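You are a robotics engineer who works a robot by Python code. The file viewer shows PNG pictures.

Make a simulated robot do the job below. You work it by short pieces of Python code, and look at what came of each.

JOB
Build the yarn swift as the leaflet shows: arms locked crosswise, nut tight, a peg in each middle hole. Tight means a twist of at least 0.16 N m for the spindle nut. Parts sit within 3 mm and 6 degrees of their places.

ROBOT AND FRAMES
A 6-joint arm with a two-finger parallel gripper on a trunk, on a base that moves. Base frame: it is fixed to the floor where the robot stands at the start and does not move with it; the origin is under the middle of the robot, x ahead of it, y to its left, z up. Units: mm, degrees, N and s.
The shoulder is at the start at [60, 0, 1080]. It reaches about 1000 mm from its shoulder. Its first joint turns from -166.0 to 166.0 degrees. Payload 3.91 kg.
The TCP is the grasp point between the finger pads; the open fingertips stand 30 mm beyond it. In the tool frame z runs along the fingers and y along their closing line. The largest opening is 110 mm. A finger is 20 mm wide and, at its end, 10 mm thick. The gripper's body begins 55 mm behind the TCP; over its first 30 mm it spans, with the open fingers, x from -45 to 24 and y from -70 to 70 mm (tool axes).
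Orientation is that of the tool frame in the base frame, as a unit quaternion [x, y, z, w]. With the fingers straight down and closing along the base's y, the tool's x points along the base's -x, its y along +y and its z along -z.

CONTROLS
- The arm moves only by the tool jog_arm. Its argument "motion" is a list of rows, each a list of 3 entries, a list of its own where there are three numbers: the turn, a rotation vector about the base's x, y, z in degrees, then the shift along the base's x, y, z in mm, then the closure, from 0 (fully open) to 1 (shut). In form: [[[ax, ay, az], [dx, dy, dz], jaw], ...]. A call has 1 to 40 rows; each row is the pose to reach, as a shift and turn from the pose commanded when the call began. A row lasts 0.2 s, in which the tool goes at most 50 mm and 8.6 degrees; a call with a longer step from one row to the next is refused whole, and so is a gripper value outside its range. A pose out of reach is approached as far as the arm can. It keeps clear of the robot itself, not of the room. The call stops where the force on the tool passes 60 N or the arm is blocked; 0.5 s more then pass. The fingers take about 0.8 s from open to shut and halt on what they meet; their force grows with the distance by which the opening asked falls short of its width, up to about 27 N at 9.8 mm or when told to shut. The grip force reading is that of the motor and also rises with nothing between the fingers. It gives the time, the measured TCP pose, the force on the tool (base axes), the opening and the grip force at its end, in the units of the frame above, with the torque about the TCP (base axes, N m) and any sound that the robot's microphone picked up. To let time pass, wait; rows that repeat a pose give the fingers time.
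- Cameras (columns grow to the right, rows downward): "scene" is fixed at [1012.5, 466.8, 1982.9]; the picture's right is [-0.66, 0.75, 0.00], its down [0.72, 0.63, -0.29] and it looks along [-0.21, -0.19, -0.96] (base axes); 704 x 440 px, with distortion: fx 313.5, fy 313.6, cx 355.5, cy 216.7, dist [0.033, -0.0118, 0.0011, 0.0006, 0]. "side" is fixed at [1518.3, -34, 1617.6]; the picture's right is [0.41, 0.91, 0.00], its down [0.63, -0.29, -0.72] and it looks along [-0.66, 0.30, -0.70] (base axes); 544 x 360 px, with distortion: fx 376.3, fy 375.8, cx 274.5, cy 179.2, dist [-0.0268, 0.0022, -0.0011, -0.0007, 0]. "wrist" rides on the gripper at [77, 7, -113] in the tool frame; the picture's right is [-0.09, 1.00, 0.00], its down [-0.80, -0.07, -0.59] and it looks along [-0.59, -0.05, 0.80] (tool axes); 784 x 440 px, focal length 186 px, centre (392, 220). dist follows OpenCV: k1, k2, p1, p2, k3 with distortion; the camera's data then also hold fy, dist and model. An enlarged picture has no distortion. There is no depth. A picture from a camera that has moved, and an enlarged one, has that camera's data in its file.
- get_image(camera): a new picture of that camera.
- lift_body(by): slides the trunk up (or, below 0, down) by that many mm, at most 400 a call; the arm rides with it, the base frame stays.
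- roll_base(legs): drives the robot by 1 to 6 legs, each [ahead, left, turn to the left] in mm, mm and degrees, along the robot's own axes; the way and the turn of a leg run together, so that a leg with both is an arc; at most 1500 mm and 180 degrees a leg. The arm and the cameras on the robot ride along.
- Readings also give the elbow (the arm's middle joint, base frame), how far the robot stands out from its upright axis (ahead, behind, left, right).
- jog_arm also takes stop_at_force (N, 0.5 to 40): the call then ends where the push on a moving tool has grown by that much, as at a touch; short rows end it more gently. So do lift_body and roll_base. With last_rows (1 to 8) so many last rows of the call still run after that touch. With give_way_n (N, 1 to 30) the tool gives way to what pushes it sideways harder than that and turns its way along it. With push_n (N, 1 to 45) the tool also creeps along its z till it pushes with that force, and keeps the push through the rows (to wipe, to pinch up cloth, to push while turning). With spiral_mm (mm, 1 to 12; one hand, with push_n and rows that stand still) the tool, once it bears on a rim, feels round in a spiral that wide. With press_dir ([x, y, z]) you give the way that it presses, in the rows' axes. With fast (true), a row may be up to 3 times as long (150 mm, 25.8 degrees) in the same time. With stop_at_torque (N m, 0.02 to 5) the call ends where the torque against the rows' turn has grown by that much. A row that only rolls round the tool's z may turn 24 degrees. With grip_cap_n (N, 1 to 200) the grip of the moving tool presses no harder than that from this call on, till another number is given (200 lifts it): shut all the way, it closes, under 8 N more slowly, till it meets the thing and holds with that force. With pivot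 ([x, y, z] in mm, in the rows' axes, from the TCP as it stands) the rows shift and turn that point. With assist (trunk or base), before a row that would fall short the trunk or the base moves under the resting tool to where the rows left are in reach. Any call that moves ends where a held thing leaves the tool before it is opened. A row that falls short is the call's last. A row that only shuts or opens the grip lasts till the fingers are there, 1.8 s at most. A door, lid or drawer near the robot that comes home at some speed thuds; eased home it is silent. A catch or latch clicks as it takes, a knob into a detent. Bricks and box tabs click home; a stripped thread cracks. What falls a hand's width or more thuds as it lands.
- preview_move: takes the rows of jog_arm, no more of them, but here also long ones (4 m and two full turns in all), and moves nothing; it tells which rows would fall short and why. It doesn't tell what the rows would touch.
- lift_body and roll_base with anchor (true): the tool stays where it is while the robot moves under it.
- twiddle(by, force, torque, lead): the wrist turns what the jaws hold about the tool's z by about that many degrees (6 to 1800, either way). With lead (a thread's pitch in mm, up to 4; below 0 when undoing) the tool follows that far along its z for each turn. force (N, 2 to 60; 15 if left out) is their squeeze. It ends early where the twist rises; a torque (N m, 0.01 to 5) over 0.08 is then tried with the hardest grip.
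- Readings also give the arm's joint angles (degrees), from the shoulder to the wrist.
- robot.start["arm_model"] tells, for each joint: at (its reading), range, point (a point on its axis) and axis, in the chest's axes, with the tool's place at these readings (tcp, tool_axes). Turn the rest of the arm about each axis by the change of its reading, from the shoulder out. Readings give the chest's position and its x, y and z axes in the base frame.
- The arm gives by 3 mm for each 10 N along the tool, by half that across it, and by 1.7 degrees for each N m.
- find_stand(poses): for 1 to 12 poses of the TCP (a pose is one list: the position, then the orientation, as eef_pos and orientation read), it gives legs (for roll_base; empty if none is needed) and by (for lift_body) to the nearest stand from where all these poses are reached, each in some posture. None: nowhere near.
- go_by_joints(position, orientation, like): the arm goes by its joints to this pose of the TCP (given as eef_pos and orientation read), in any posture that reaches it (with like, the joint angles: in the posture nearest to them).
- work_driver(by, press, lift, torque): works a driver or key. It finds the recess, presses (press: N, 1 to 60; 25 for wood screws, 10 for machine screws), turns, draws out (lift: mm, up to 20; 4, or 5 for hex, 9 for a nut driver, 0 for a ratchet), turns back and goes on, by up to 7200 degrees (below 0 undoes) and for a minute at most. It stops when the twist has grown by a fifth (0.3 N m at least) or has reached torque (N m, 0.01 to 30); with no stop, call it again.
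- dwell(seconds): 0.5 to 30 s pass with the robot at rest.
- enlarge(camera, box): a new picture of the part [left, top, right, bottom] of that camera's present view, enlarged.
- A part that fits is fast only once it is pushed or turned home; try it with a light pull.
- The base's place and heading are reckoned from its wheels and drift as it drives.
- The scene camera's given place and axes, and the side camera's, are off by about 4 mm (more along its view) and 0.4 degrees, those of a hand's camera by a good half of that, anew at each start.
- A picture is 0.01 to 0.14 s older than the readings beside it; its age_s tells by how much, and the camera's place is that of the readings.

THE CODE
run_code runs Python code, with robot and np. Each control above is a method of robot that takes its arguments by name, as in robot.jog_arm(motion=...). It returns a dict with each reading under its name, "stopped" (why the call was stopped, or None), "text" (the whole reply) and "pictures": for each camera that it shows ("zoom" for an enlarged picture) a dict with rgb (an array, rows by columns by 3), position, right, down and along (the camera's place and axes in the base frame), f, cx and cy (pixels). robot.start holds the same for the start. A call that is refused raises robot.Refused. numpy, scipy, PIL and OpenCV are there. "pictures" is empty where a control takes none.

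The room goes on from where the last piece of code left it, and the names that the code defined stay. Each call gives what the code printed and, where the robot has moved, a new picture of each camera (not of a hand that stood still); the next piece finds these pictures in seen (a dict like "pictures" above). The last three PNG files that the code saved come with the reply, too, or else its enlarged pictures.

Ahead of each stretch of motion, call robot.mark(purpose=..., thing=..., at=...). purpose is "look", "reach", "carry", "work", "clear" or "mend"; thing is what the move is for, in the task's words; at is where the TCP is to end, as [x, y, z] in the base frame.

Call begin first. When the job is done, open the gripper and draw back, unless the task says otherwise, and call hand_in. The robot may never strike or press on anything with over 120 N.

Request:
begin()

```text
The code runs in /workdir/runs/start0.
t: 0.0
eef_pos: [483.7, -147.0, 1185.0]
orientation: [0.0, 1.0, 0.001, 0.0]
ft_force: [0.4, 1.3, -1.0]
wrist_torque: [0.0, 0.01, -0.01]
gripper_width: 110.2
gripper_force: 0.0
joint angles: [10.7, 19.6, 0.0, 80.3, 0.0, 80.1, -10.7]
elbow: [155.8, -16.9, 1501.8]
trunk travel left (down, up): [-495.0, 45.0]
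robot x, y, heading: [2.0, 1.8, 0.2]
stands out: [537.0, 280.0, 280.0, 280.0]
chest position: [0.8, -0.0, 1079.4]
chest axes: [[1.0, 0.0, -0.0007], [0.0, 1.0, 0.0003], [0.0007, -0.0003, 1.0]]
at 0 s; pictures: scene, wrist, side
```

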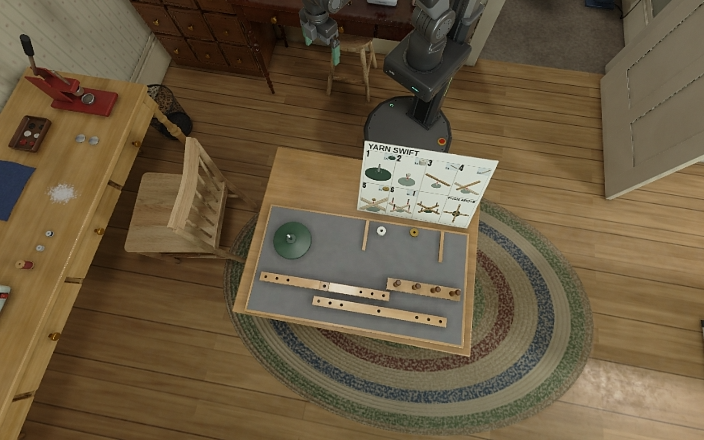

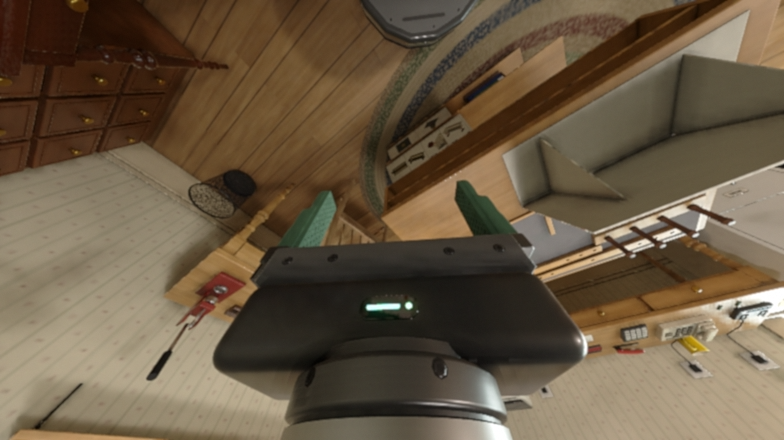

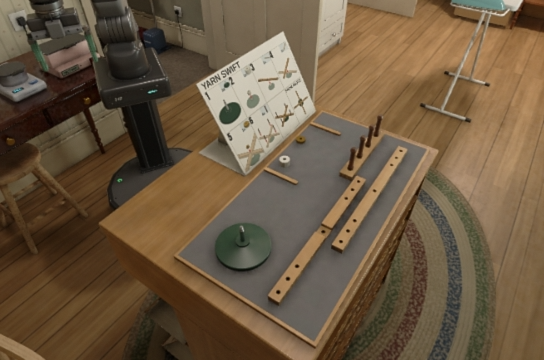

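```python
from PIL import Image
print(robot.start.keys())
print(robot.start["arm_model"])
for k,v in robot.start["pictures"].items():
    print(k,{a:(b if a!='rgb' else b.shape) for a,b in v.items()})
r=robot.enlarge(camera="scene",box=[355,135,505,230])
z=r["pictures"]["zoom"]
print({a:(b if a!='rgb' else b.shape) for a,b in z.items()})
Image.fromarray(z["rgb"]).save("leaf.png")
```

```text
dict_keys(['stopped', 'text', 't', 'eef_pos', 'orientation', 'ft_force', 'wrist_torque', 'gripper_width', 'gripper_force', 'joint angles', 'elbow', 'trunk travel left (down, up)', 'robot x, y, heading', 'stands out', 'chest position', 'chest axes', 'pictures', 'arm_model'])
{'at': [10.72, 19.6, 0.0, 80.33, -0.01, 80.07, -10.72], 'range': [[-164.0, 164.0], [-84.0, 118.0], [0.0, 0.0], [2.0, 152.0], [-164.0, 164.0], [-115.0, 115.0], [-172.0, 172.0]], 'point': [[59.3, 0.3, -179.8], [59.2, 0.3, 0.2], [101.6, -7.7, 121.7], [154.4, -17.6, 422.1], [257.4, -37.1, 353.0], [482.3, -146.0, 311.0], [482.3, -146.0, 241.0]], 'axis': [[0.0007, -0.0003, -1.0], [0.186, 0.9825, -0.0002], [0.0, 0.0, 0.0], [0.186, 0.9825, -0.0002], [0.9679, -0.1833, -0.1717], [0.186, 0.9826, -0.0002], [0.0006, -0.0004, -1.0]], 'slides': [False, False, False, False, False, False, False], 'tcp': [482.4, -146.1, 106.0], 'tool_axes': [[-1.0, 0.0, -0.0006], [0.0, 1.0, -0.0004], [0.0006, -0.0004, -1.0]]}
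scene {'position': array([1012.5,  466.8, 1982.9]), 'right': array([-0.6621,  0.7495,  0.    ]), 'down': array([ 0.718 ,  0.6343, -0.2866]), 'along': array([-0.2148, -0.1898, -0.958 ]), 'f': 313.5, 'cx': 355.5, 'cy': 216.7, 'fy': 313.6, 'dist': array([ 0.033 , -0.0118,  0.0011,  0.0006,  0.    ]), 'model': 'radial', 'age_s': 0.052, 'rgb': (440, 704, 3)}
wrist {'position': array([ 408.1, -139.2, 1297.6]), 'right': array([0.0878, 0.9961, 0.0016]), 'down': array([ 0.8016, -0.0715,  0.5936]), 'along': array([ 0.5915, -0.0509, -0.8047]), 'f': 186.0, 'cx': 392.0, 'cy': 220.0, 'age_s': 0.037, 'rgb': (440, 784, 3)}
side {'position': array([1518.3,  -34. , 1617.6]), 'right': array([0.4113, 0.9115, 0.    ]), 'down': array([ 0.6337, -0.2859, -0.7188]), 'along': array([-0.6552,  0.2957, -0.6952]), 'f': 376.3, 'cx': 274.5, 'cy': 179.2, 'fy': 375.8, 'dist': array([-0.0268,  0.0022, -0.0011, -0.0007,  0.    ]), 'model': 'radial', 'age_s': 0.037, 'rgb': (360, 544, 3)}
{'position': array([1012.5,  466.8, 1982.9]), 'right': array([-0.6621,  0.7495,  0.    ]), 'down': array([ 0.718 ,  0.6343, -0.2866]), 'along': array([-0.2148, -0.1898, -0.958 ]), 'f': 1459.5, 'cx': 7.7, 'cy': 379.6, 'age_s': 0.052, 'rgb': (442, 704, 3)}
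at 0 s; pictures: leaf.png
```

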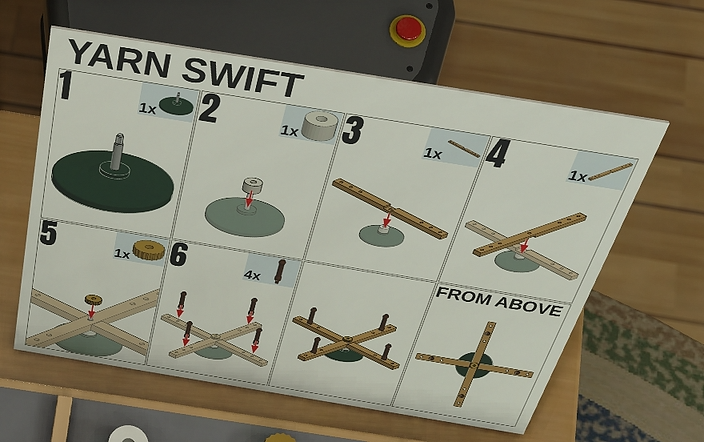

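```python
def zoom(cam,box,name=None):
    r=robot.enlarge(camera=cam,box=box)
    z=r["pictures"]["zoom"]
    if name: Image.fromarray(z["rgb"]).save(name)
    return z
z1=zoom("scene",[360,148,430,192],"a.png")
z2=zoom("scene",[420,155,500,205],"b.png")
z3=zoom("scene",[355,180,425,224],"c.png")
```

```text
at 0 s; pictures: a.png, b.png, c.png
```

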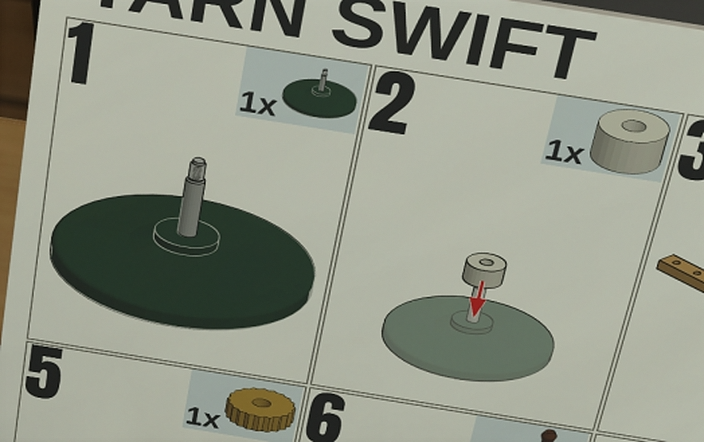

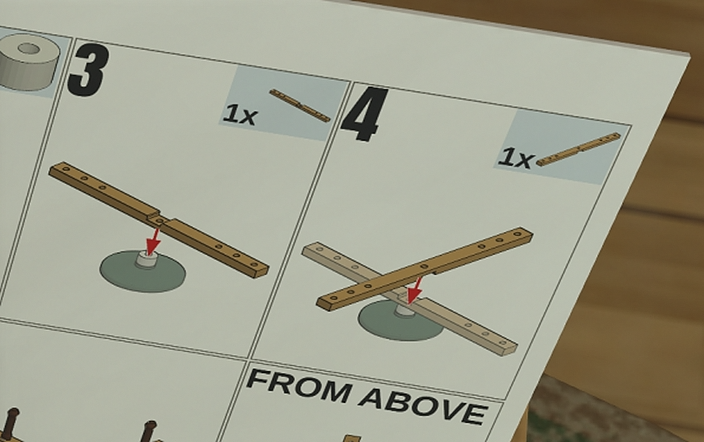

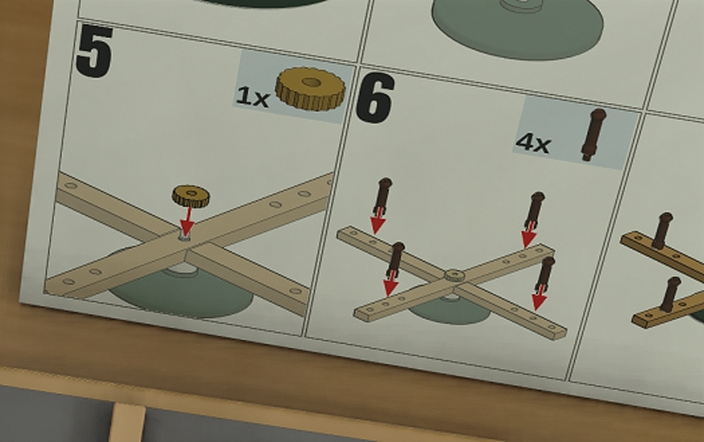

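```python
z1=zoom("scene",[410,185,485,230],"a.png")
z2=zoom("scene",[230,195,485,360],"b.png")
z3=zoom("side",[160,100,450,355],"c.png")
```

```text
at 0 s; pictures: a.png, b.png, c.png
```

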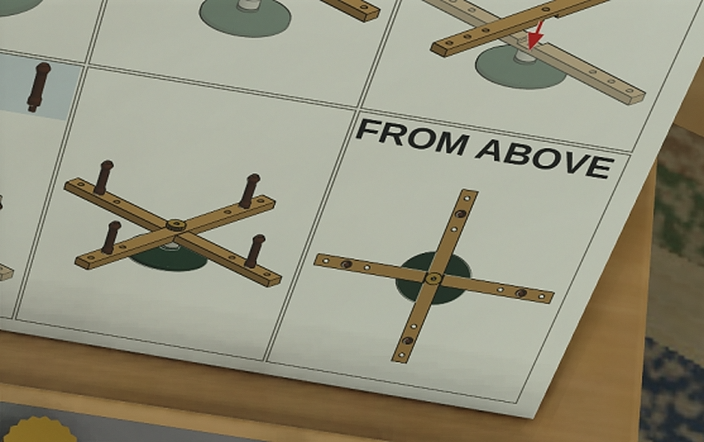

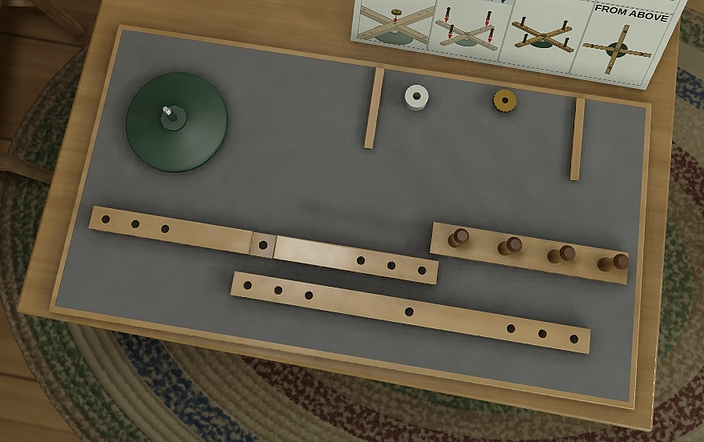

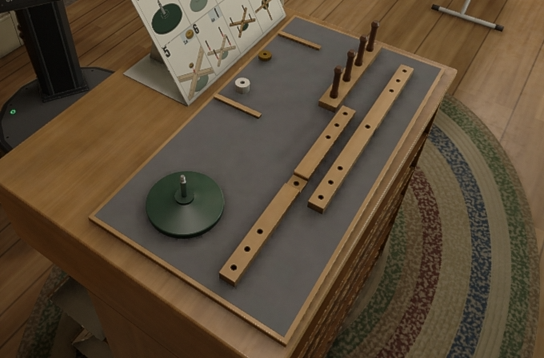

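```python
import cv2
from scipy.spatial.transform import Rotation as R
def ray(p,u,v):
    if 'dist' in p:
        K=np.array([[p['f'],0,p['cx']],[0,p['fy'],p['cy']],[0,0,1]])
        x,y=cv2.undistortPoints(np.array([[[u,v]]],float),K,np.array(p['dist']))[0,0]
    else:
        x=(u-p['cx'])/p['f']; y=(v-p['cy'])/p['f']
    d=np.array(p['along'])+x*np.array(p['right'])+y*np.array(p['down'])
    return np.array(p['position'],float),d/np.linalg.norm(d)
def proj(p,X):
    d=np.array(X,float)-p['position']
    x=d@p['right']/(d@p['along']); y=d@p['down']/(d@p['along'])
    if 'dist' in p:
        k1,k2,p1,p2,k3=p['dist']; r2=x*x+y*y; g=1+k1*r2+k2*r2*r2+k3*r2**3
        x,y=x*g+2*p1*x*y+p2*(r2+2*x*x), y*g+p1*(r2+2*y*y)+2*p2*x*y
        return np.array([p['f']*x+p['cx'],p['fy']*y+p['cy']])
    return np.array([p['f']*x+p['cx'],p['f']*y+p['cy']])
def onz(p,u,v,z):
    o,d=ray(p,u,v); return o+d*(z-o[2])/d[2]
def tri(*obs):
    A=np.zeros((3,3));b=np.zeros(3);rs=[]
    for p,u,v in obs:
        o,d=ray(p,u,v); M=np.eye(3)-np.outer(d,d); A+=M;b+=M@o; rs.append((o,M))
    X=np.linalg.solve(A,b)
    return X,[round(float(np.linalg.norm(M@(X-o))),1) for o,M in rs]
np.set_printoptions(precision=1,suppress=True,linewidth=150)
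Z={}
Z['sb']=zoom("scene",[255,215,335,265],"a.png")
Z['db']=zoom("side",[198,215,289,275],"b.png")
for k in Z: print(k,{a:(b if a!='rgb' else b.shape) for a,b in Z[k].items()})
```

```text
sb {'position': array([1012.5,  466.8, 1982.9]), 'right': array([-0.7,  0.7,  0. ]), 'down': array([ 0.7,  0.6, -0.3]), 'along': array([-0.2, -0.2, -1. ]), 'f': 2768.8, 'cx': 885.0, 'cy': 15.5, 'age_s': 0.052, 'rgb': (442, 704, 3)}
db {'position': array([1518.3,  -34. , 1617.6]), 'right': array([0.4, 0.9, 0. ]), 'down': array([ 0.6, -0.3, -0.7]), 'along': array([-0.7,  0.3, -0.7]), 'f': 2230.8, 'cx': 456.1, 'cy': -212.7, 'age_s': 0.037, 'rgb': (358, 544, 3)}
at 0 s; pictures: a.png, b.png
```

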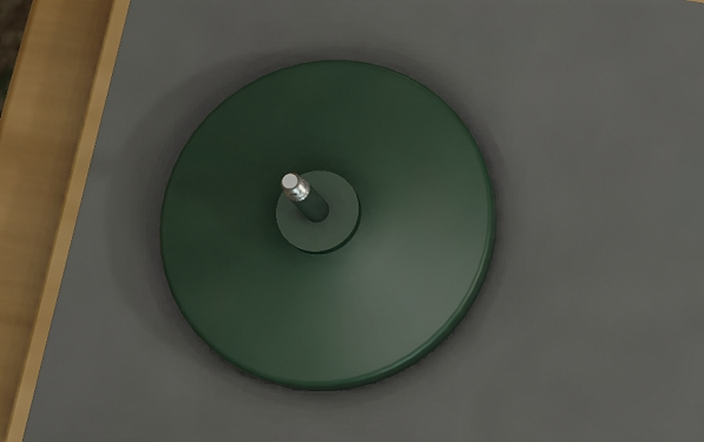

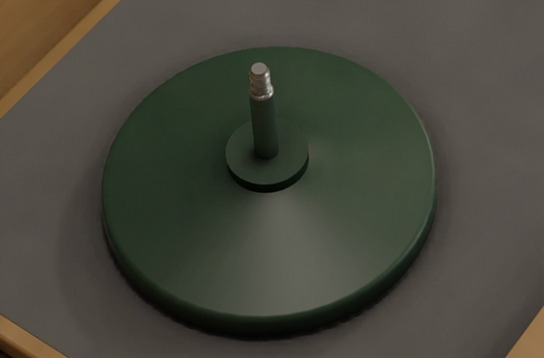

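```python
print(tri((Z['sb'],290,181),(Z['db'],259.5,68.5)))
print(tri((Z['sb'],317.5,211),(Z['db'],266.5,151)))
Z['sn']=zoom("scene",[358,212,438,262],"a.png")
Z['dn']=zoom("side",[255,120,346,180],"b.png")
```

```text
(array([979.4, 125.5, 923.6]), [1.6, 1.6])
(array([979.1, 125.3, 869.3]), [1.8, 1.8])
at 0 s; pictures: a.png, b.png
```

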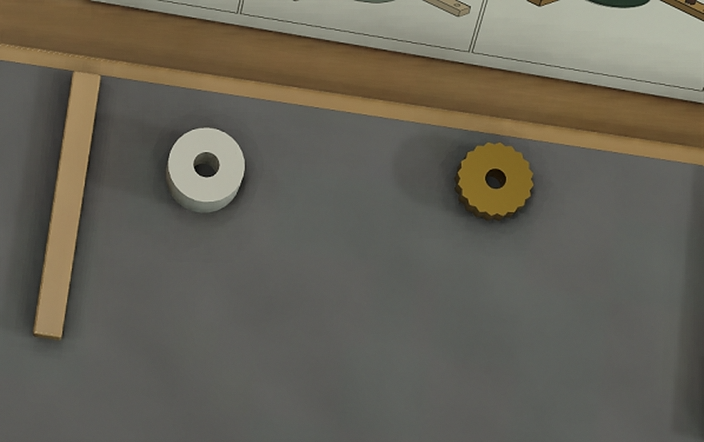

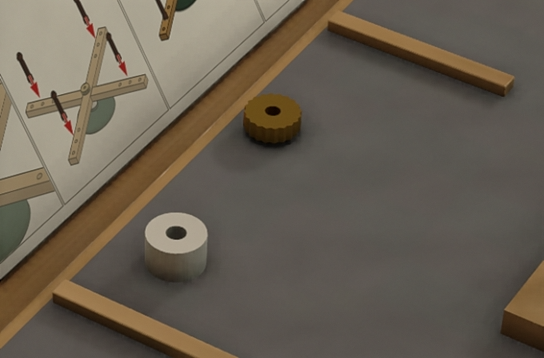

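```python
Z['sp']=zoom("scene",[384,265,468,318],"a.png")
Z['dp']=zoom("side",[320,110,425,180],"b.png")
```

```text
at 0 s; pictures: a.png, b.png
```

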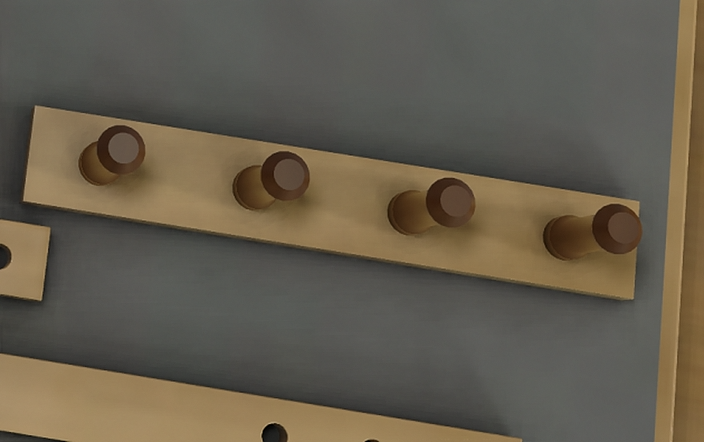

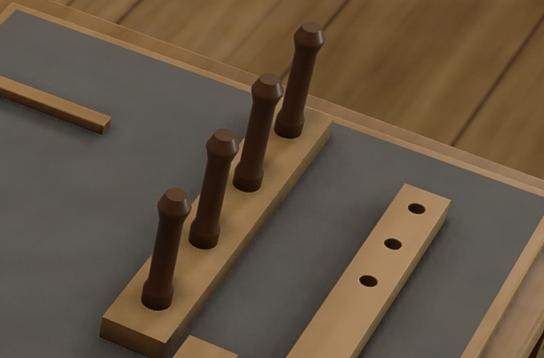

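```python
Z['sa1']=zoom("scene",[255,255,355,318],"a.png")
Z['sa2']=zoom("scene",[350,272,455,338],"b.png")
Z['da1']=zoom("side",[245,205,395,305],"c.png")
```

```text
at 0 s; pictures: a.png, b.png, c.png
```

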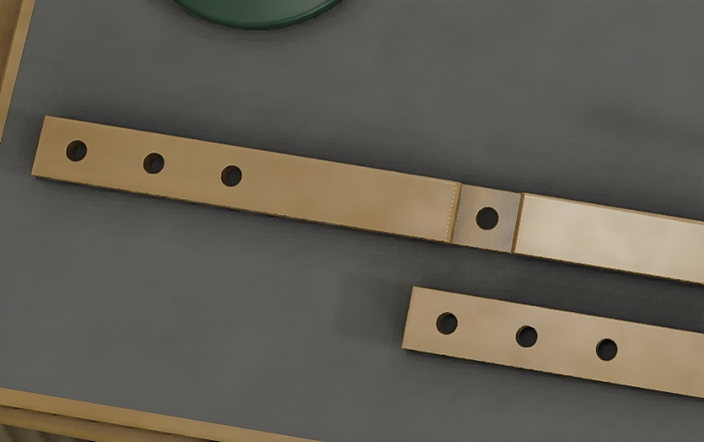

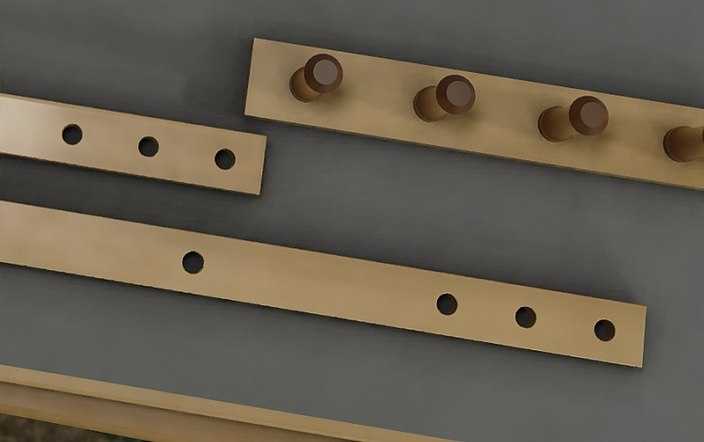

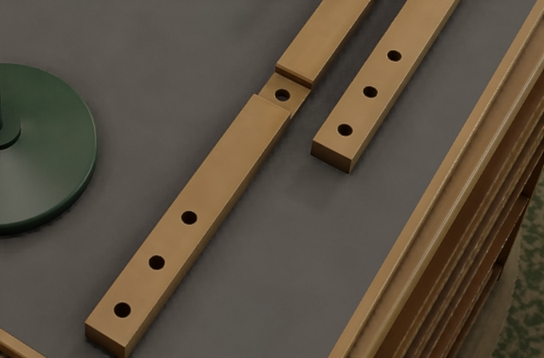

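```python
Z['da2']=zoom("side",[315,140,425,232],"a.png")
P={}
def T(n,*o):
    X,e=tri(*o);P[n]=X;print(n,X,e)
T('spin',(Z['sb'],290,181),(Z['db'],259.5,68.5))
T('spacer',(Z['sn'],206.3,164.5),(Z['dn'],176,232.5))
T('nut',(Z['sn'],495.3,178.5),(Z['dn'],272.7,110.8))
for i,(a,b) in enumerate([((123,148),(175,194)),((287,174),(223,135)),((454,201),(268,80)),((622,229),(311,28))]):
    T('peg%d'%i,(Z['sp'],*a),(Z['dp'],*b))
for i,(a,b) in enumerate([((76.3,150.7),(122.5,310)),((153.5,163),(156.7,262.3)),((231.2,175.6),(189.2,217.5)),((487,218),(282.5,95))]):
    T('A%d'%i,(Z['sa1'],*a),(Z['da1'],*b))
for i,(a,b) in enumerate([((446.7,323),(345.3,130)),((526.3,336.2),(370.3,92)),((606.5,349.3),(394.2,56))]):
    T('B%d'%i,(Z['sa1'],*a),(Z['da1'],*b))
for i,(a,b) in enumerate([((447,304),(368.5,281)),((525.6,317),(393,244)),((604.6,330),(416.5,208.5))]):
    T('B%d'%(i+4),(Z['sa2'],*a),(Z['dp'],*b))
T('rack0',(Z['sp'],35,106),(Z['dp'],102,317))
T('rack1',(Z['sp'],24,201),(Z['dp'],165,343))
T('rack2',(Z['sp'],633,298),(Z['dp'],333,119))
T('Acorner0',(Z['sa1'],45,116),(Z['da1'],85,323))
T('Acorner1',(Z['sa1'],32,175),(Z['da1'],125,347))
Z['st']=zoom("scene",[225,130,510,365],"b.png")
Z['dt']=zoom("side",[90,20,450,360],"c.png")
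```

```text
spin [979.4 125.5 923.6] [1.6, 1.6]
spacer [738.2 351.5 862.8] [0.1, 0.1]
nut [661.9 446.  857.4] [0.5, 0.5]
peg0 [854.  513.3 938.6] [0.1, 0.1]
peg1 [819.6 567.8 938.6] [0.4, 0.4]
peg2 [784.7 623.1 938.1] [0.6, 0.6]
peg3 [750.3 678.5 938.3] [0.9, 0.9]
A0 [1134.6  150.1  855.3] [1.6, 1.6]
A1 [1113.2  184.   855.8] [1.4, 1.4]
A2 [1091.8  218.   856. ] [1.2, 1.2]
A3 [1022.4  328.2  847.9] [0.5, 0.5]
B0 [1072.6  349.1  856.1] [0.4, 0.4]
B1 [1051.3  382.9  856.4] [0.3, 0.3]
B2 [1029.9  416.8  856.4] [0.1, 0.1]
B4 [891.1 637.2 858.4] [1.0, 1.0]
B5 [869.8 671.  858.6] [1.2, 1.2]
B6 [848.5 704.9 858.8] [1.4, 1.4]
rack0 [852.8 477.9 857.4] [0.1, 0.1]
rack1 [886.1 499.7 856.9] [0.2, 0.2]
rack2 [749.6 715.3 856.4] [1.4, 1.4]
Acorner0 [1133.   125.4  854.9] [1.8, 1.8]
Acorner1 [1157.6  141.6  854.3] [2.0, 2.0]
at 0 s; pictures: a.png, b.png, c.png
```

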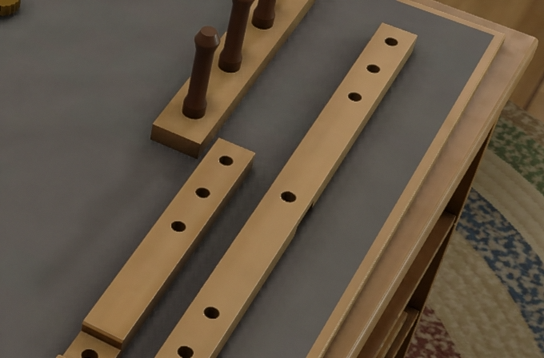

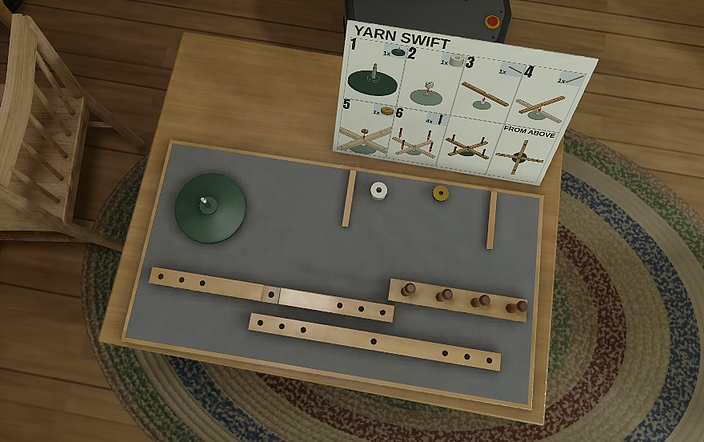

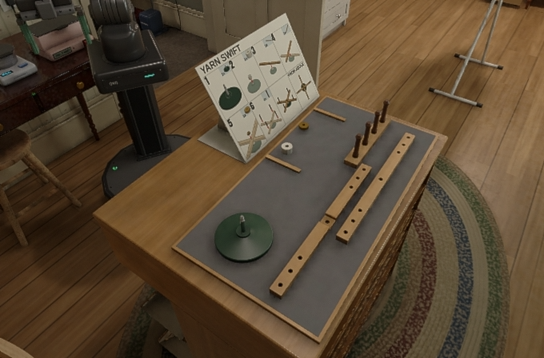

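```python
st,dt=Z['st'],Z['dt']
T('tabNL',(st,184,32),(dt,94,213))
T('tabFR',(st,545,423),(dt,448,137))
T('leafTL',(st,348,20),(dt,194,68))
T('leafTR',(st,599,59),(dt,285,13))
T('leafBL',(st,333,150),(dt,246,163))
T('leafBR',(st,540,185),(dt,319,96))
T('trayNL',(st,170,140),(dt,172,248))
T('trayFL',(st,123,341),(dt,320,341))
T('trayFR',(st,532,409),(dt,441,135))
T('trayNR',(st,544,194),(dt,324,97))
zt=P['tabNL'][2]
for n,uv in dict(tabFL=(100,342),tabR=(563,140)).items(): print(n,onz(st,*uv,zt))
T('A4',(Z['sa2'],72,134),(Z['da2'],178.5,226.5))
T('A5',(Z['sa2'],148.5,146.5),(Z['da2'],202.5,192.5))
T('A6',(Z['sa2'],225,159.3),(Z['da2'],226,160.5))
T('B3',(Z['sa2'],193,262.5),(Z['da2'],288.3,196.5))
S=robot.start['pictures']['scene']
for n,uv,z in [('chair back top1',(188,139),900),('chair back top2',(168,225),900),('chair leg',(243,262),0),('chair leg2',(247,205),0),('door',(605,197),0),('door2',(704,170),0),('basecentre',(407,128),200)]:
    print(n,onz(S,*uv,z))
im=Image.fromarray(S['rgb']).resize((1408,880),Image.LANCZOS);im.save('a.png')
im=Image.fromarray(robot.start['pictures']['side']['rgb']).resize((1088,720),Image.LANCZOS);im.save('b.png')
im=Image.fromarray(robot.start['pictures']['wrist']['rgb']).resize((1568,880),Image.LANCZOS);im.save('c.png')
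```

```text
tabNL [ 740.  -197.1  832. ] [1.3, 1.3]
tabFR [864.4 854.9 822.5] [3.8, 3.8]
leafTL [ 603.7  145.8 1096.9] [1.7, 1.7]
leafTR [ 387.7  505.3 1098.8] [1.0, 1.0]
leafBL [729.4 225.2 836.2] [0.4, 0.4]
leafBR [511.4 584.7 835.7] [0.9, 0.9]
trayNL [933.3 -39.  838.1] [1.6, 1.6]
trayFL [1265.8  176.9  831.9] [2.3, 2.3]
trayFR [864.3 817.8 843.4] [4.7, 4.7]
trayNR [519.  601.6 831.3] [0.4, 0.4]
tabFL [1296.9  147.9  832. ]
tabR [400.1 563.9 832. ]
A4 [953.2 438.4 857.7] [0.1, 0.1]
A5 [931.7 472.3 858.1] [0.1, 0.1]
A6 [910.5 506.3 858.3] [0.3, 0.3]
B3 [960.5 527.  857.9] [0.3, 0.3]
chair back top1 [ 963.  -439.8  900. ]
chair back top2 [1232.5 -226.   900. ]
chair leg [1260.4 -260.5    0. ]
chair leg2 [ 985.  -521.3    0. ]
door [-627.9 1219.9    0. ]
door2 [-1236.3  1615.4     0. ]
basecentre [-56.2 -33.3 200. ]
at 0 s; pictures: a.png, b.png, c.png
```

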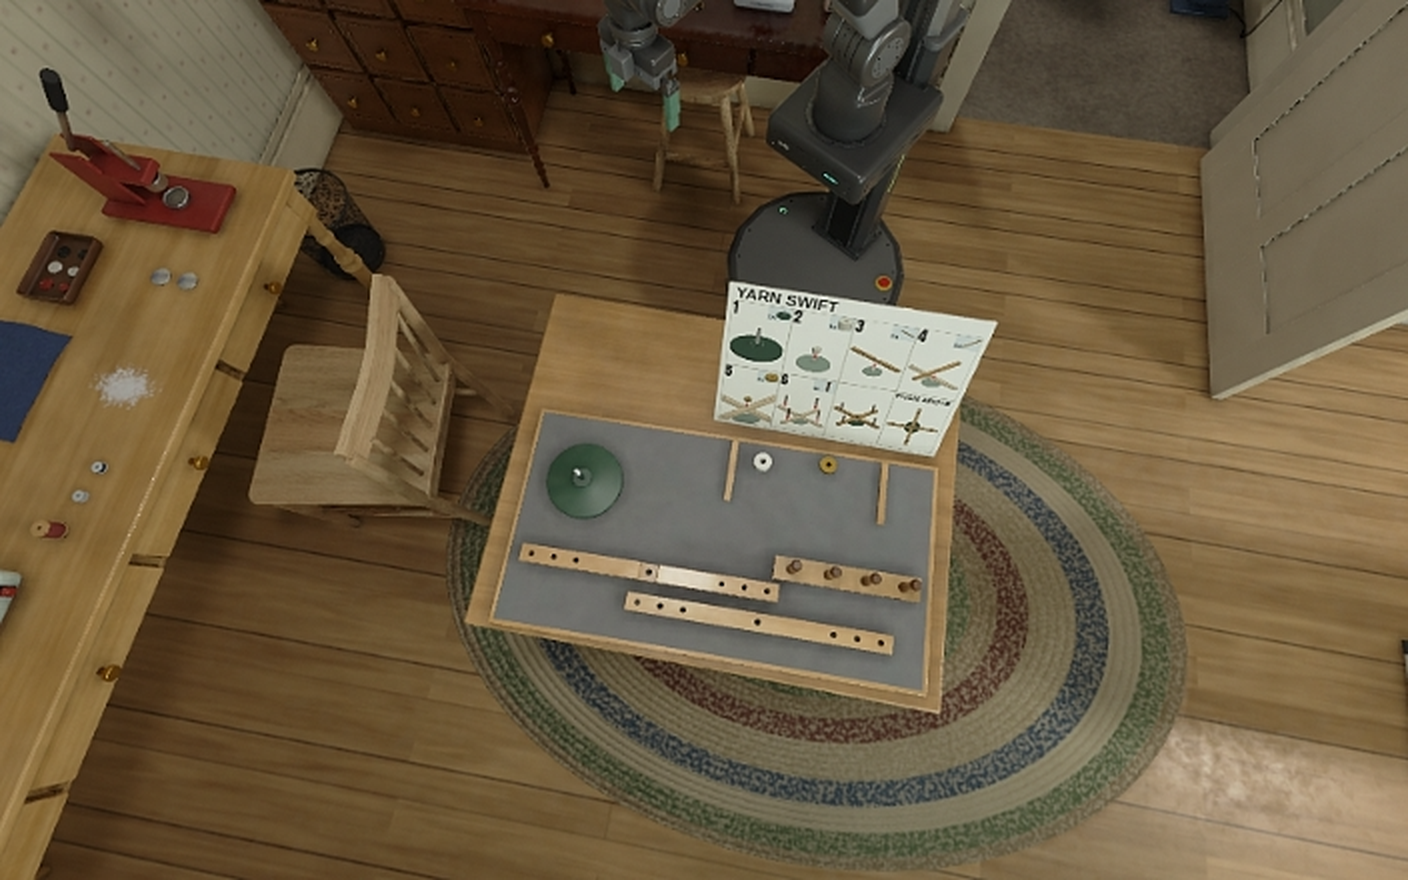

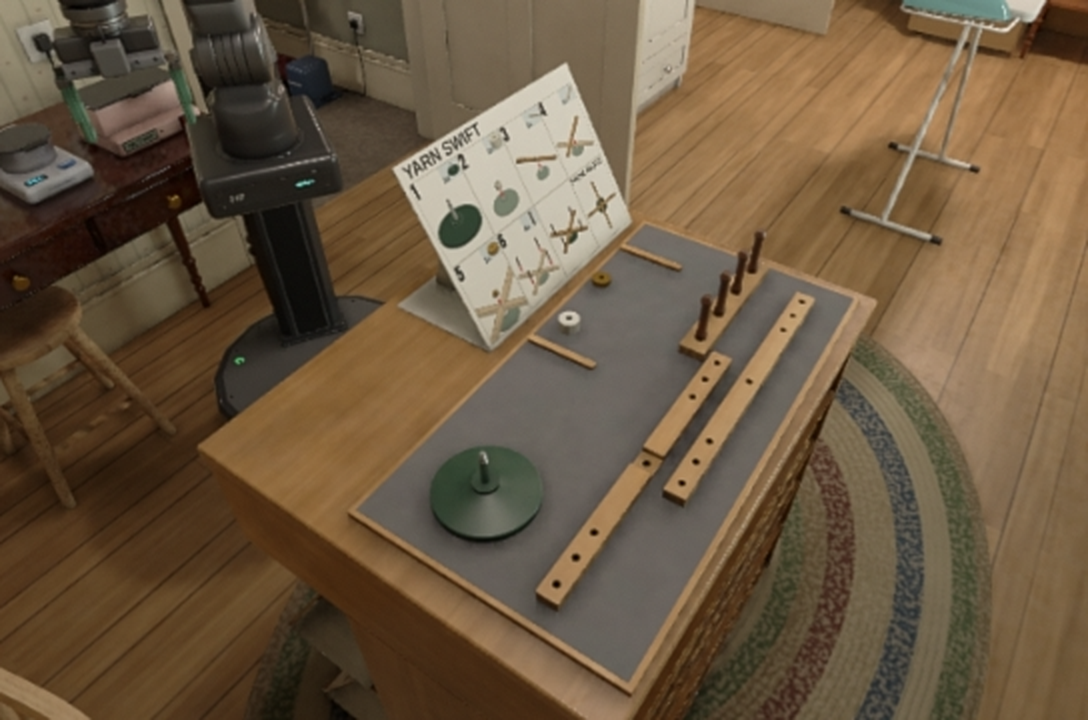

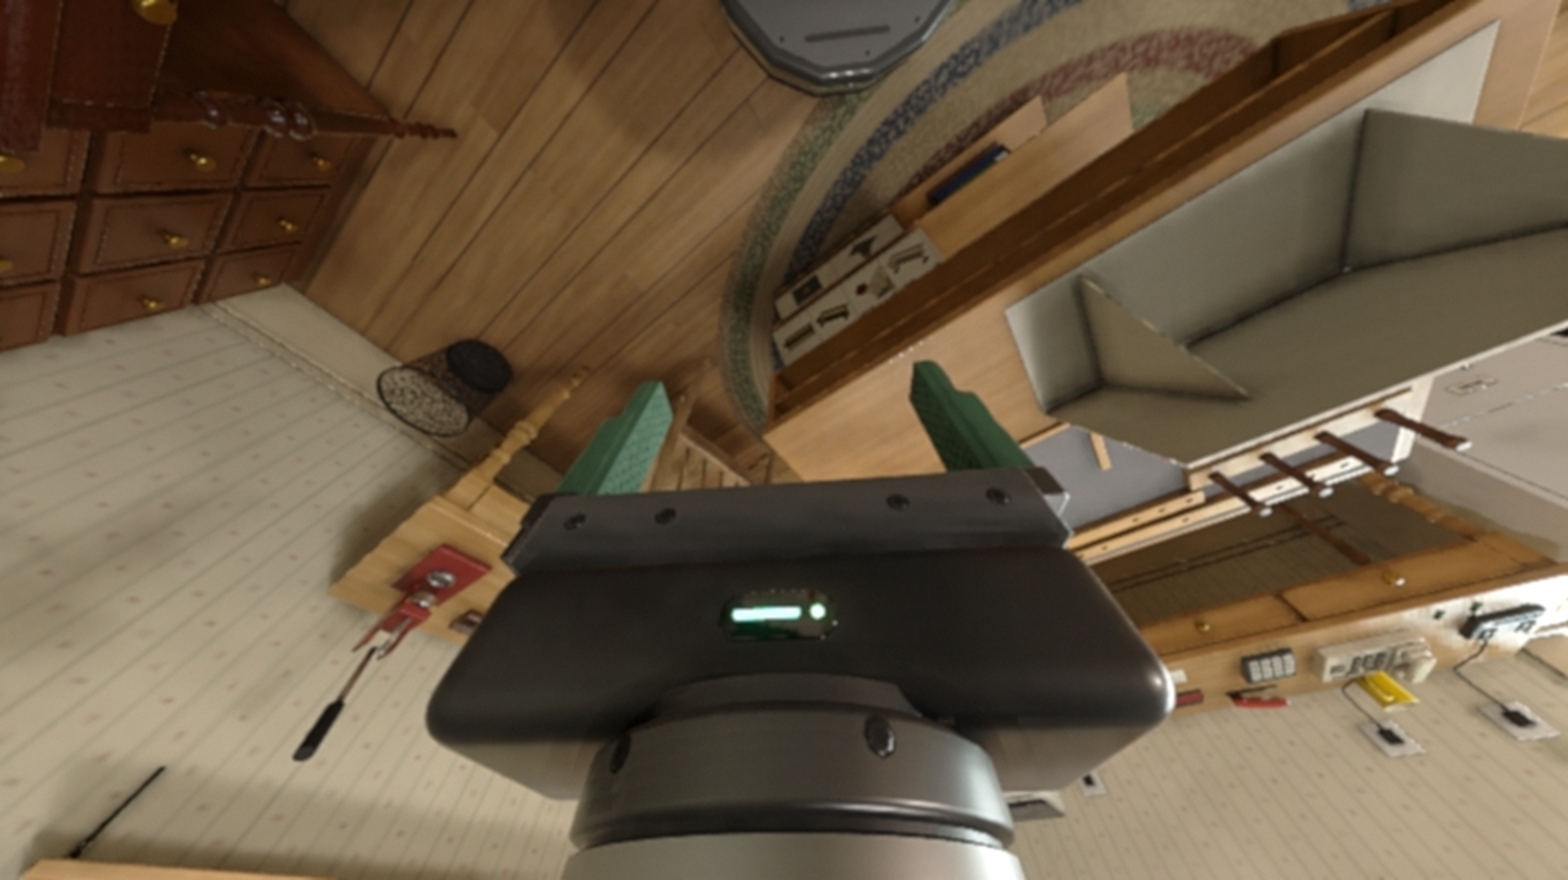

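```python
u=(P['B6']-P['B0'])[:2];u/=np.linalg.norm(u); v=np.array([u[1],-u[0]]); O=P['tabNL'][:2]
print(u*1000,v*1000)
def ab(X): return np.array([(X[:2]-O)@u,(X[:2]-O)@v,X[2]])
for k in P: print(k,ab(P[k]))
D=robot.start['pictures']['side'];W=robot.start['pictures']['wrist']
for uv in [(0,439),(30,439),(350,439),(703,439),(703,320),(703,220),(605,197),(595,330)]: print('scene',uv,ab(onz(S,*uv,0)))
for uv in [(422,105),(470,120),(446,73),(488,84),(543,359),(543,100)]: print('side',uv,ab(onz(D,*uv,0)))
print('board',ab(onz(D,452,5,850)),ab(onz(D,520,8,850)))
for uv,z in [((650,245),0),((682,241),0),((600,337),800),((780,292),800)]: print('wrist',uv,ab(onz(W,*uv,z)))
print(ab(np.array([0,0,0.])))
zoom("wrist",[520,170,784,380],"a.png");
```

```text
[-533.1  846.1] [846.1 533.1]
spin [145.3 374.5 923.6]
spacer [465.1 290.9 862.8]
nut [585.8 276.7 857.4]
peg0 [540.3 475.1 938.6]
peg1 [604.7 475.1 938.6]
peg2 [670.1 475.  938.1]
peg3 [735.4 475.5 938.3]
A0 [ 83.4 518.9 855.3]
A1 [123.5 518.9 855.8]
A2 [163.7 518.9 856. ]
A3 [293.9 519.  847.9]
B0 [284.8 572.6 856.1]
B1 [324.8 572.6 856.4]
B2 [364.9 572.5 856.4]
B4 [625.3 572.5 858.4]
B5 [665.3 572.6 858.6]
B6 [705.4 572.6 858.8]
rack0 [511.  455.3 857.4]
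rack1 [511.7 495.  856.9]
rack2 [766.9 494.5 856.4]
Acorner0 [ 63.4 504.4 854.9]
Acorner1 [ 63.9 533.9 854.3]
tabNL [  0.   0. 832.]
tabFR [823.8 666.1 822.5]
leafTL [ 362.8   67.5 1096.9]
leafTR [ 782.1   76.4 1098.8]
leafBL [363.  216.1 836.2]
leafBR [783.3 223.3 835.7]
trayNL [ 30.7 247.8 838.1]
trayFL [ 36.2 644.2 831.9]
trayFR [792.4 646.2 843.4]
trayNR [793.6 238.8 831.3]
A4 [424.1 519.1 857.7]
A5 [464.2 519.  858.1]
A6 [504.3 519.2 858.3]
B3 [495.1 572.5 857.9]
scene (0, 439) [-1359.8  1526.9     0. ]
scene (30, 439) [-1199.5  1500.      0. ]
scene (350, 439) [ 491.8 1235.     0. ]
scene (703, 439) [2349.1  920.3    0. ]
scene (703, 320) [2437.7  293.7    0. ]
scene (703, 220) [2528.9 -340.8    0. ]
scene (605, 197) [1928.1 -402.     0. ]
scene (595, 330) [1816.8  455.9    0. ]
side (422, 105) [2450.8  323.7    0. ]
side (470, 120) [2452.   688.3    0. ]
side (446, 73) [3078.6  340.9    0. ]
side (488, 84) [3088.7  693.5    0. ]
side (543, 359) [ 832.6 1362.9    0. ]
side (543, 100) [3076.4 1121.3    0. ]
board [2151.4  363.6  850. ] [2334.1  701.8  850. ]
wrist (650, 245) [1447.1 2261.8    0. ]
wrist (682, 241) [1686.6 2378.6    0. ]
wrist (600, 337) [ 486.5 1549.   800. ]
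wrist (780, 292) [1195. 1477.  800.]
[ 561.3 -521.     0. ]
at 0 s; pictures: a.png
```

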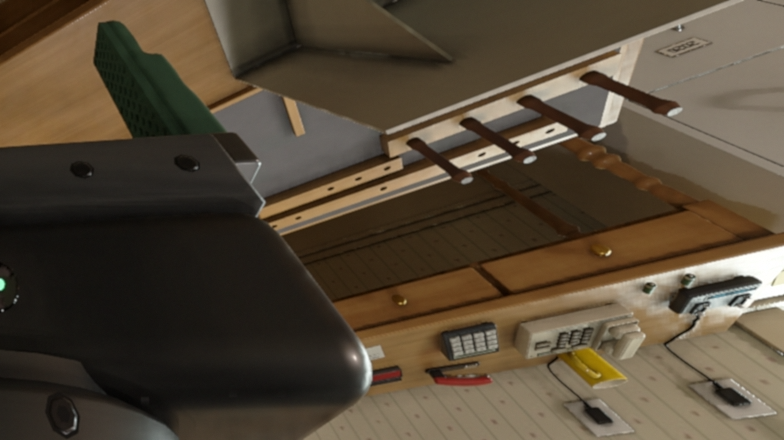

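```python
zw=zoom("wrist",[520,170,784,380])
for uv in [(565,140),(430,215),(530,180),(330,255),(610,140),(478,175)]: print(uv,ab(onz(zw,*uv,0)))
for z in (700,750,800,850,900):
    print(z,ab(onz(zw,330,330,z)),ab(onz(zw,770,237,z)))
zoom("wrist",[610,215,740,300],"a.png");
def AB(a,b,z): 
    xy=O+a*u+b*v; return np.array([xy[0],xy[1],z])
def quat(yaw): # fingers down; tool -x points along heading yaw
    return (R.from_euler('z',yaw,degrees=True)*R.from_quat([0,1,0,0])).as_quat()
hd=np.degrees(np.arctan2(-v[1],-v[0]));print(hd)
poses=[list(P[k]+[0,0,20])+list(quat(hd)) for k in ['spin','spacer','nut','peg3','A3','B3']]
print(robot.find_stand(poses=[[float(x) for x in p] for p in poses])['text'])
```

```text
(565, 140) [1661.3 2292.7    0. ]
(430, 215) [1162.7 2571.3    0. ]
(530, 180) [1558.8 2538.9    0. ]
(330, 255) [ 686.7 2666.1    0. ]
(610, 140) [1821.  2414.5    0. ]
(478, 175) [1357.3 2341.4   -0. ]
700 [ 368.9 1586.6  700. ] [1346.9 1687.1  700. ]
750 [ 356.9 1433.   750. ] [1253.2 1525.   750. ]
800 [ 345.  1279.3  800. ] [1159.4 1363.   800. ]
850 [ 333.  1125.6  850. ] [1065.6 1200.9  850. ]
900 [321.1 972.  900. ] [ 971.8 1038.8  900. ]
-147.7863153624147
legs: [[1200.0, 900.0, 0.0], [0.0, 0.0, -90.0]]
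by: 0.0
at 0 s; pictures: scene, wrist, side, a.png
```

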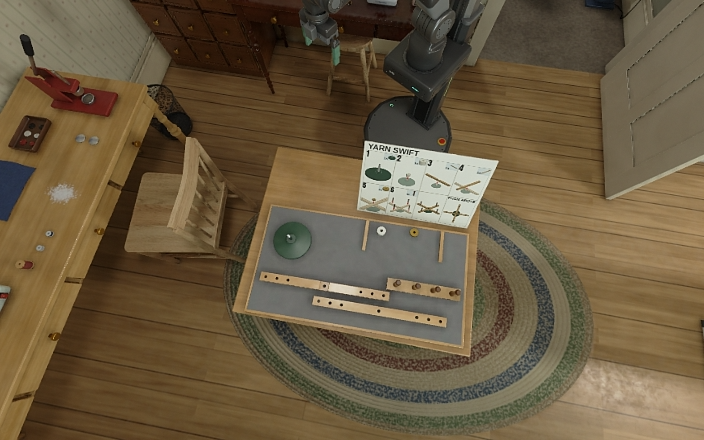

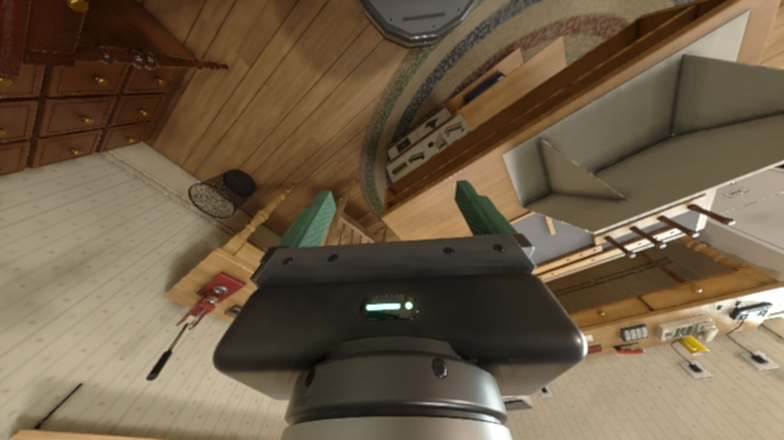

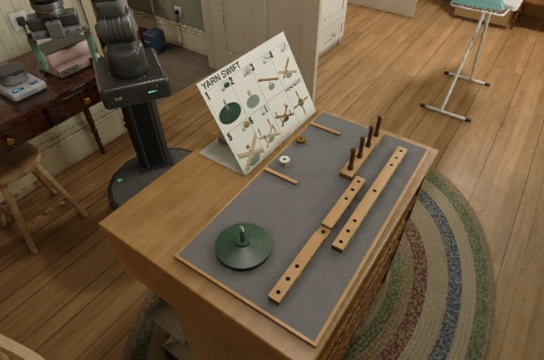

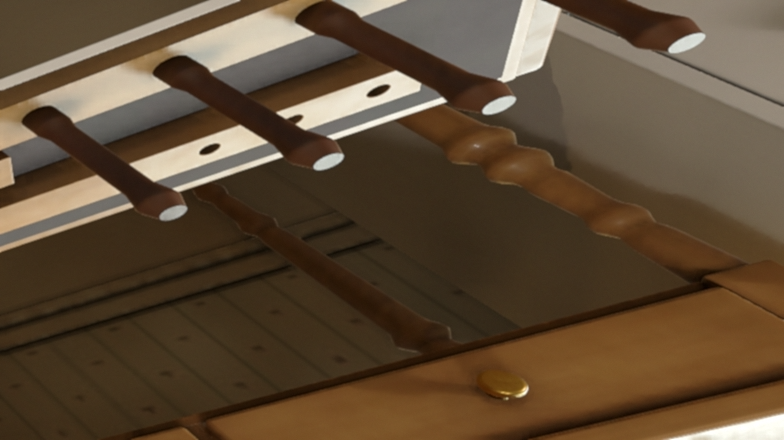

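```python
def leg(cur,tgt):
    # cur,tgt: x,y,heading ; constant body twist
    th=np.radians(tgt[2]-cur[2]); h=np.radians(cur[2])
    d=np.array(tgt[:2])-np.array(cur[:2])
    c,s=np.cos(-h-th/2),np.sin(-h-th/2)
    k=1 if abs(th)<1e-6 else (th/2)/np.sin(th/2)
    return [float(k*(c*d[0]-s*d[1])),float(k*(s*d[0]+c*d[1])),float(np.degrees(th))]
W1=list(AB(1220,-220,0)[:2])+[-35]
L1=leg([2,1.8,0.2],W1);print(W1,L1)
robot.mark(purpose="reach",thing="spacer (drive round to the front of the table)",at=[float(x) for x in AB(490,500,1185)])
r=robot.roll_base(legs=[L1]);print(r['text'])
```

```text
[np.float64(-96.45228122997005), np.float64(717.810891004273), -35] [-312.9621959787113, 664.2015364109515, -35.2]
t: 4.1
eef_pos: [204.1, 310.8, 1185.8]
orientation: [0.314, 0.949, 0.0, -0.001]
ft_force: [0.0, -0.4, 0.6]
wrist_torque: [0.02, -0.04, 0.0]
gripper_width: 110.2
gripper_force: 0.1
joint angles: [10.7, 19.7, 0.0, 80.3, 0.0, 80.1, -10.7]
elbow: [16.1, 610.6, 1503.1]
trunk travel left (down, up): [-495.0, 45.0]
robot x, y, heading: [-99.3, 717.4, -36.6]
stands out: [537.0, 280.0, 280.0, 280.0]
chest position: [-96.5, 716.4, 1079.7]
chest axes: [[0.8033, -0.5956, -0.0008], [0.5956, 0.8033, 0.0006], [0.0003, -0.0009, 1.0]]
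at 4 s; pictures: scene, wrist, side
```

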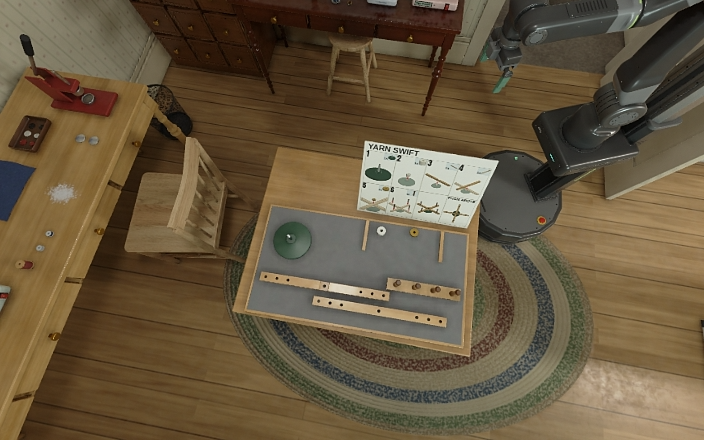

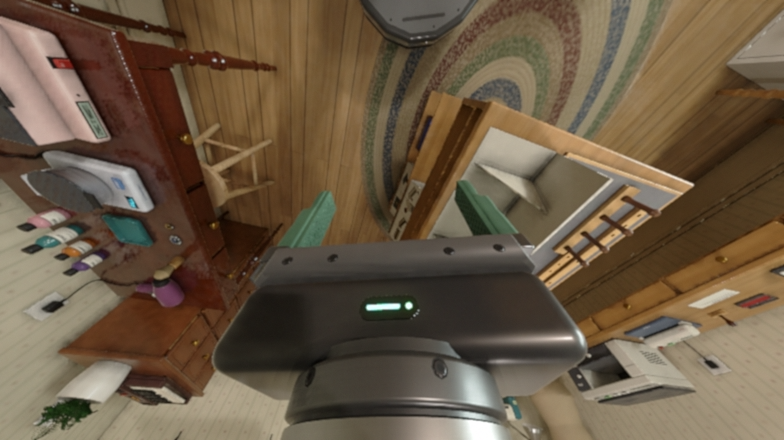

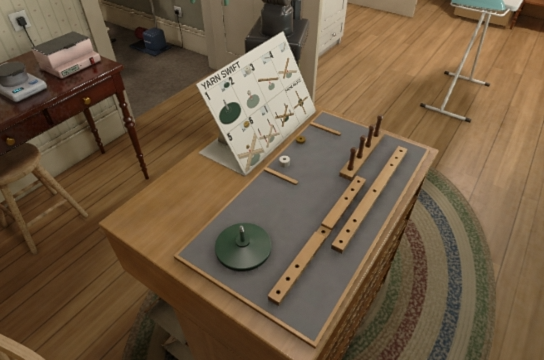

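```python
w=seen['wrist']
for uv in [(718,93),(728,65),(775,15)]: print(uv,ab(onz(w,*uv,0)))
print('table corners by wrist',ab(onz(w,692,185,832)),ab(onz(w,492,100,832)))
def simleg(cur,L,n=30):
    out=[];x,y,h=cur
    for i in range(n):
        hm=np.radians(h+L[2]/n/2)
        x+=(np.cos(hm)*L[0]-np.sin(hm)*L[1])/n; y+=(np.sin(hm)*L[0]+np.cos(hm)*L[1])/n; h+=L[2]/n
        out.append((x,y,h))
    return out
def clr(p):
    a,b,_=ab(np.array([p[0],p[1],0]));return np.hypot(max(-a,0,a-825),max(-b,0,b-662))-280
cur=r['robot x, y, heading']
W2=list(AB(1130,1020,0)[:2])+[-105];W3=list(AB(400,1075,0)[:2])+[-147.8]
L2=leg(cur,W2);L3=leg(W2,W3);print(L2,L3)
for c,L in ((cur,L2),(W2,L3)):
    for p in simleg(c,L,12): print(ab(np.array([p[0],p[1],0]))[:2],round(p[2]),round(clr(p)))
```

```text
(718, 93) [1270.1 1620.1    0. ]
(728, 65) [1368.5 1512.7    0. ]
(775, 15) [1553.4 1488.1    0. ]
table corners by wrist [802.6 648.6 832. ] [820.8   8.1 832. ]
[-202.8221837275049, 1307.5146979180486, -68.4] [220.065906131411, 716.3295216348175, -42.80000000000001]
[1271.5 -124.5] -42 184
[1311.8  -21.9] -48 207
[1341.8   84.2] -54 237
[1361.   192.8] -59 256
[1369.4  302.7] -65 264
[1366.8  413. ] -71 262
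[1353.3  522.4] -77 248
[1328.9  629.9] -82 224
[1294.   734.5] -88 195
[1248.9  835.2] -94 178
[1194.1  930.8] -99 177
[1130.  1020.5] -105 191
[1072.9 1045.3] -109 177
[1014.4 1067.1] -112 167
[ 954.6 1085.1] -116 162
[ 893.8 1099.4] -119 163
[ 832.2 1109.9] -123 168
[ 770.1 1116.5] -126 174
[ 707.8 1119.2] -130 177
[ 645.3 1118.1] -134 176
[ 583.1 1113.1] -137 171
[ 521.3 1104.2] -141 162
[ 460.1 1091.5] -144 149
[ 399.9 1075. ] -148 133
at 4 s; pictures: none, as the robot has not moved
```

```python
W3=list(AB(340,1070,0)[:2])+[-147.8]
L3=leg(W2,W3)
r=robot.roll_base(legs=[L2,L3]);print(r['text'])
```

```text
t: 14.5
eef_pos: [928.8, 532.8, 1185.3]
orientation: [0.966, 0.257, 0.001, 0.0]
ft_force: [0.5, -1.3, -0.7]
wrist_torque: [0.03, 0.0, 0.0]
gripper_width: 110.2
gripper_force: 0.1
joint angles: [10.7, 19.7, 0.0, 80.3, 0.0, 80.1, -10.7]
elbow: [1278.4, 584.8, 1500.0]
trunk travel left (down, up): [-495.0, 45.0]
robot x, y, heading: [1422.5, 645.0, -150.0]
stands out: [538.0, 280.0, 280.0, 280.0]
chest position: [1420.1, 644.8, 1079.0]
chest axes: [[-0.8679, -0.4968, -0.001], [0.4968, -0.8679, -0.0008], [-0.0005, -0.0011, 1.0]]
cut short: leg 1
at 14 s; pictures: scene, wrist, side
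```

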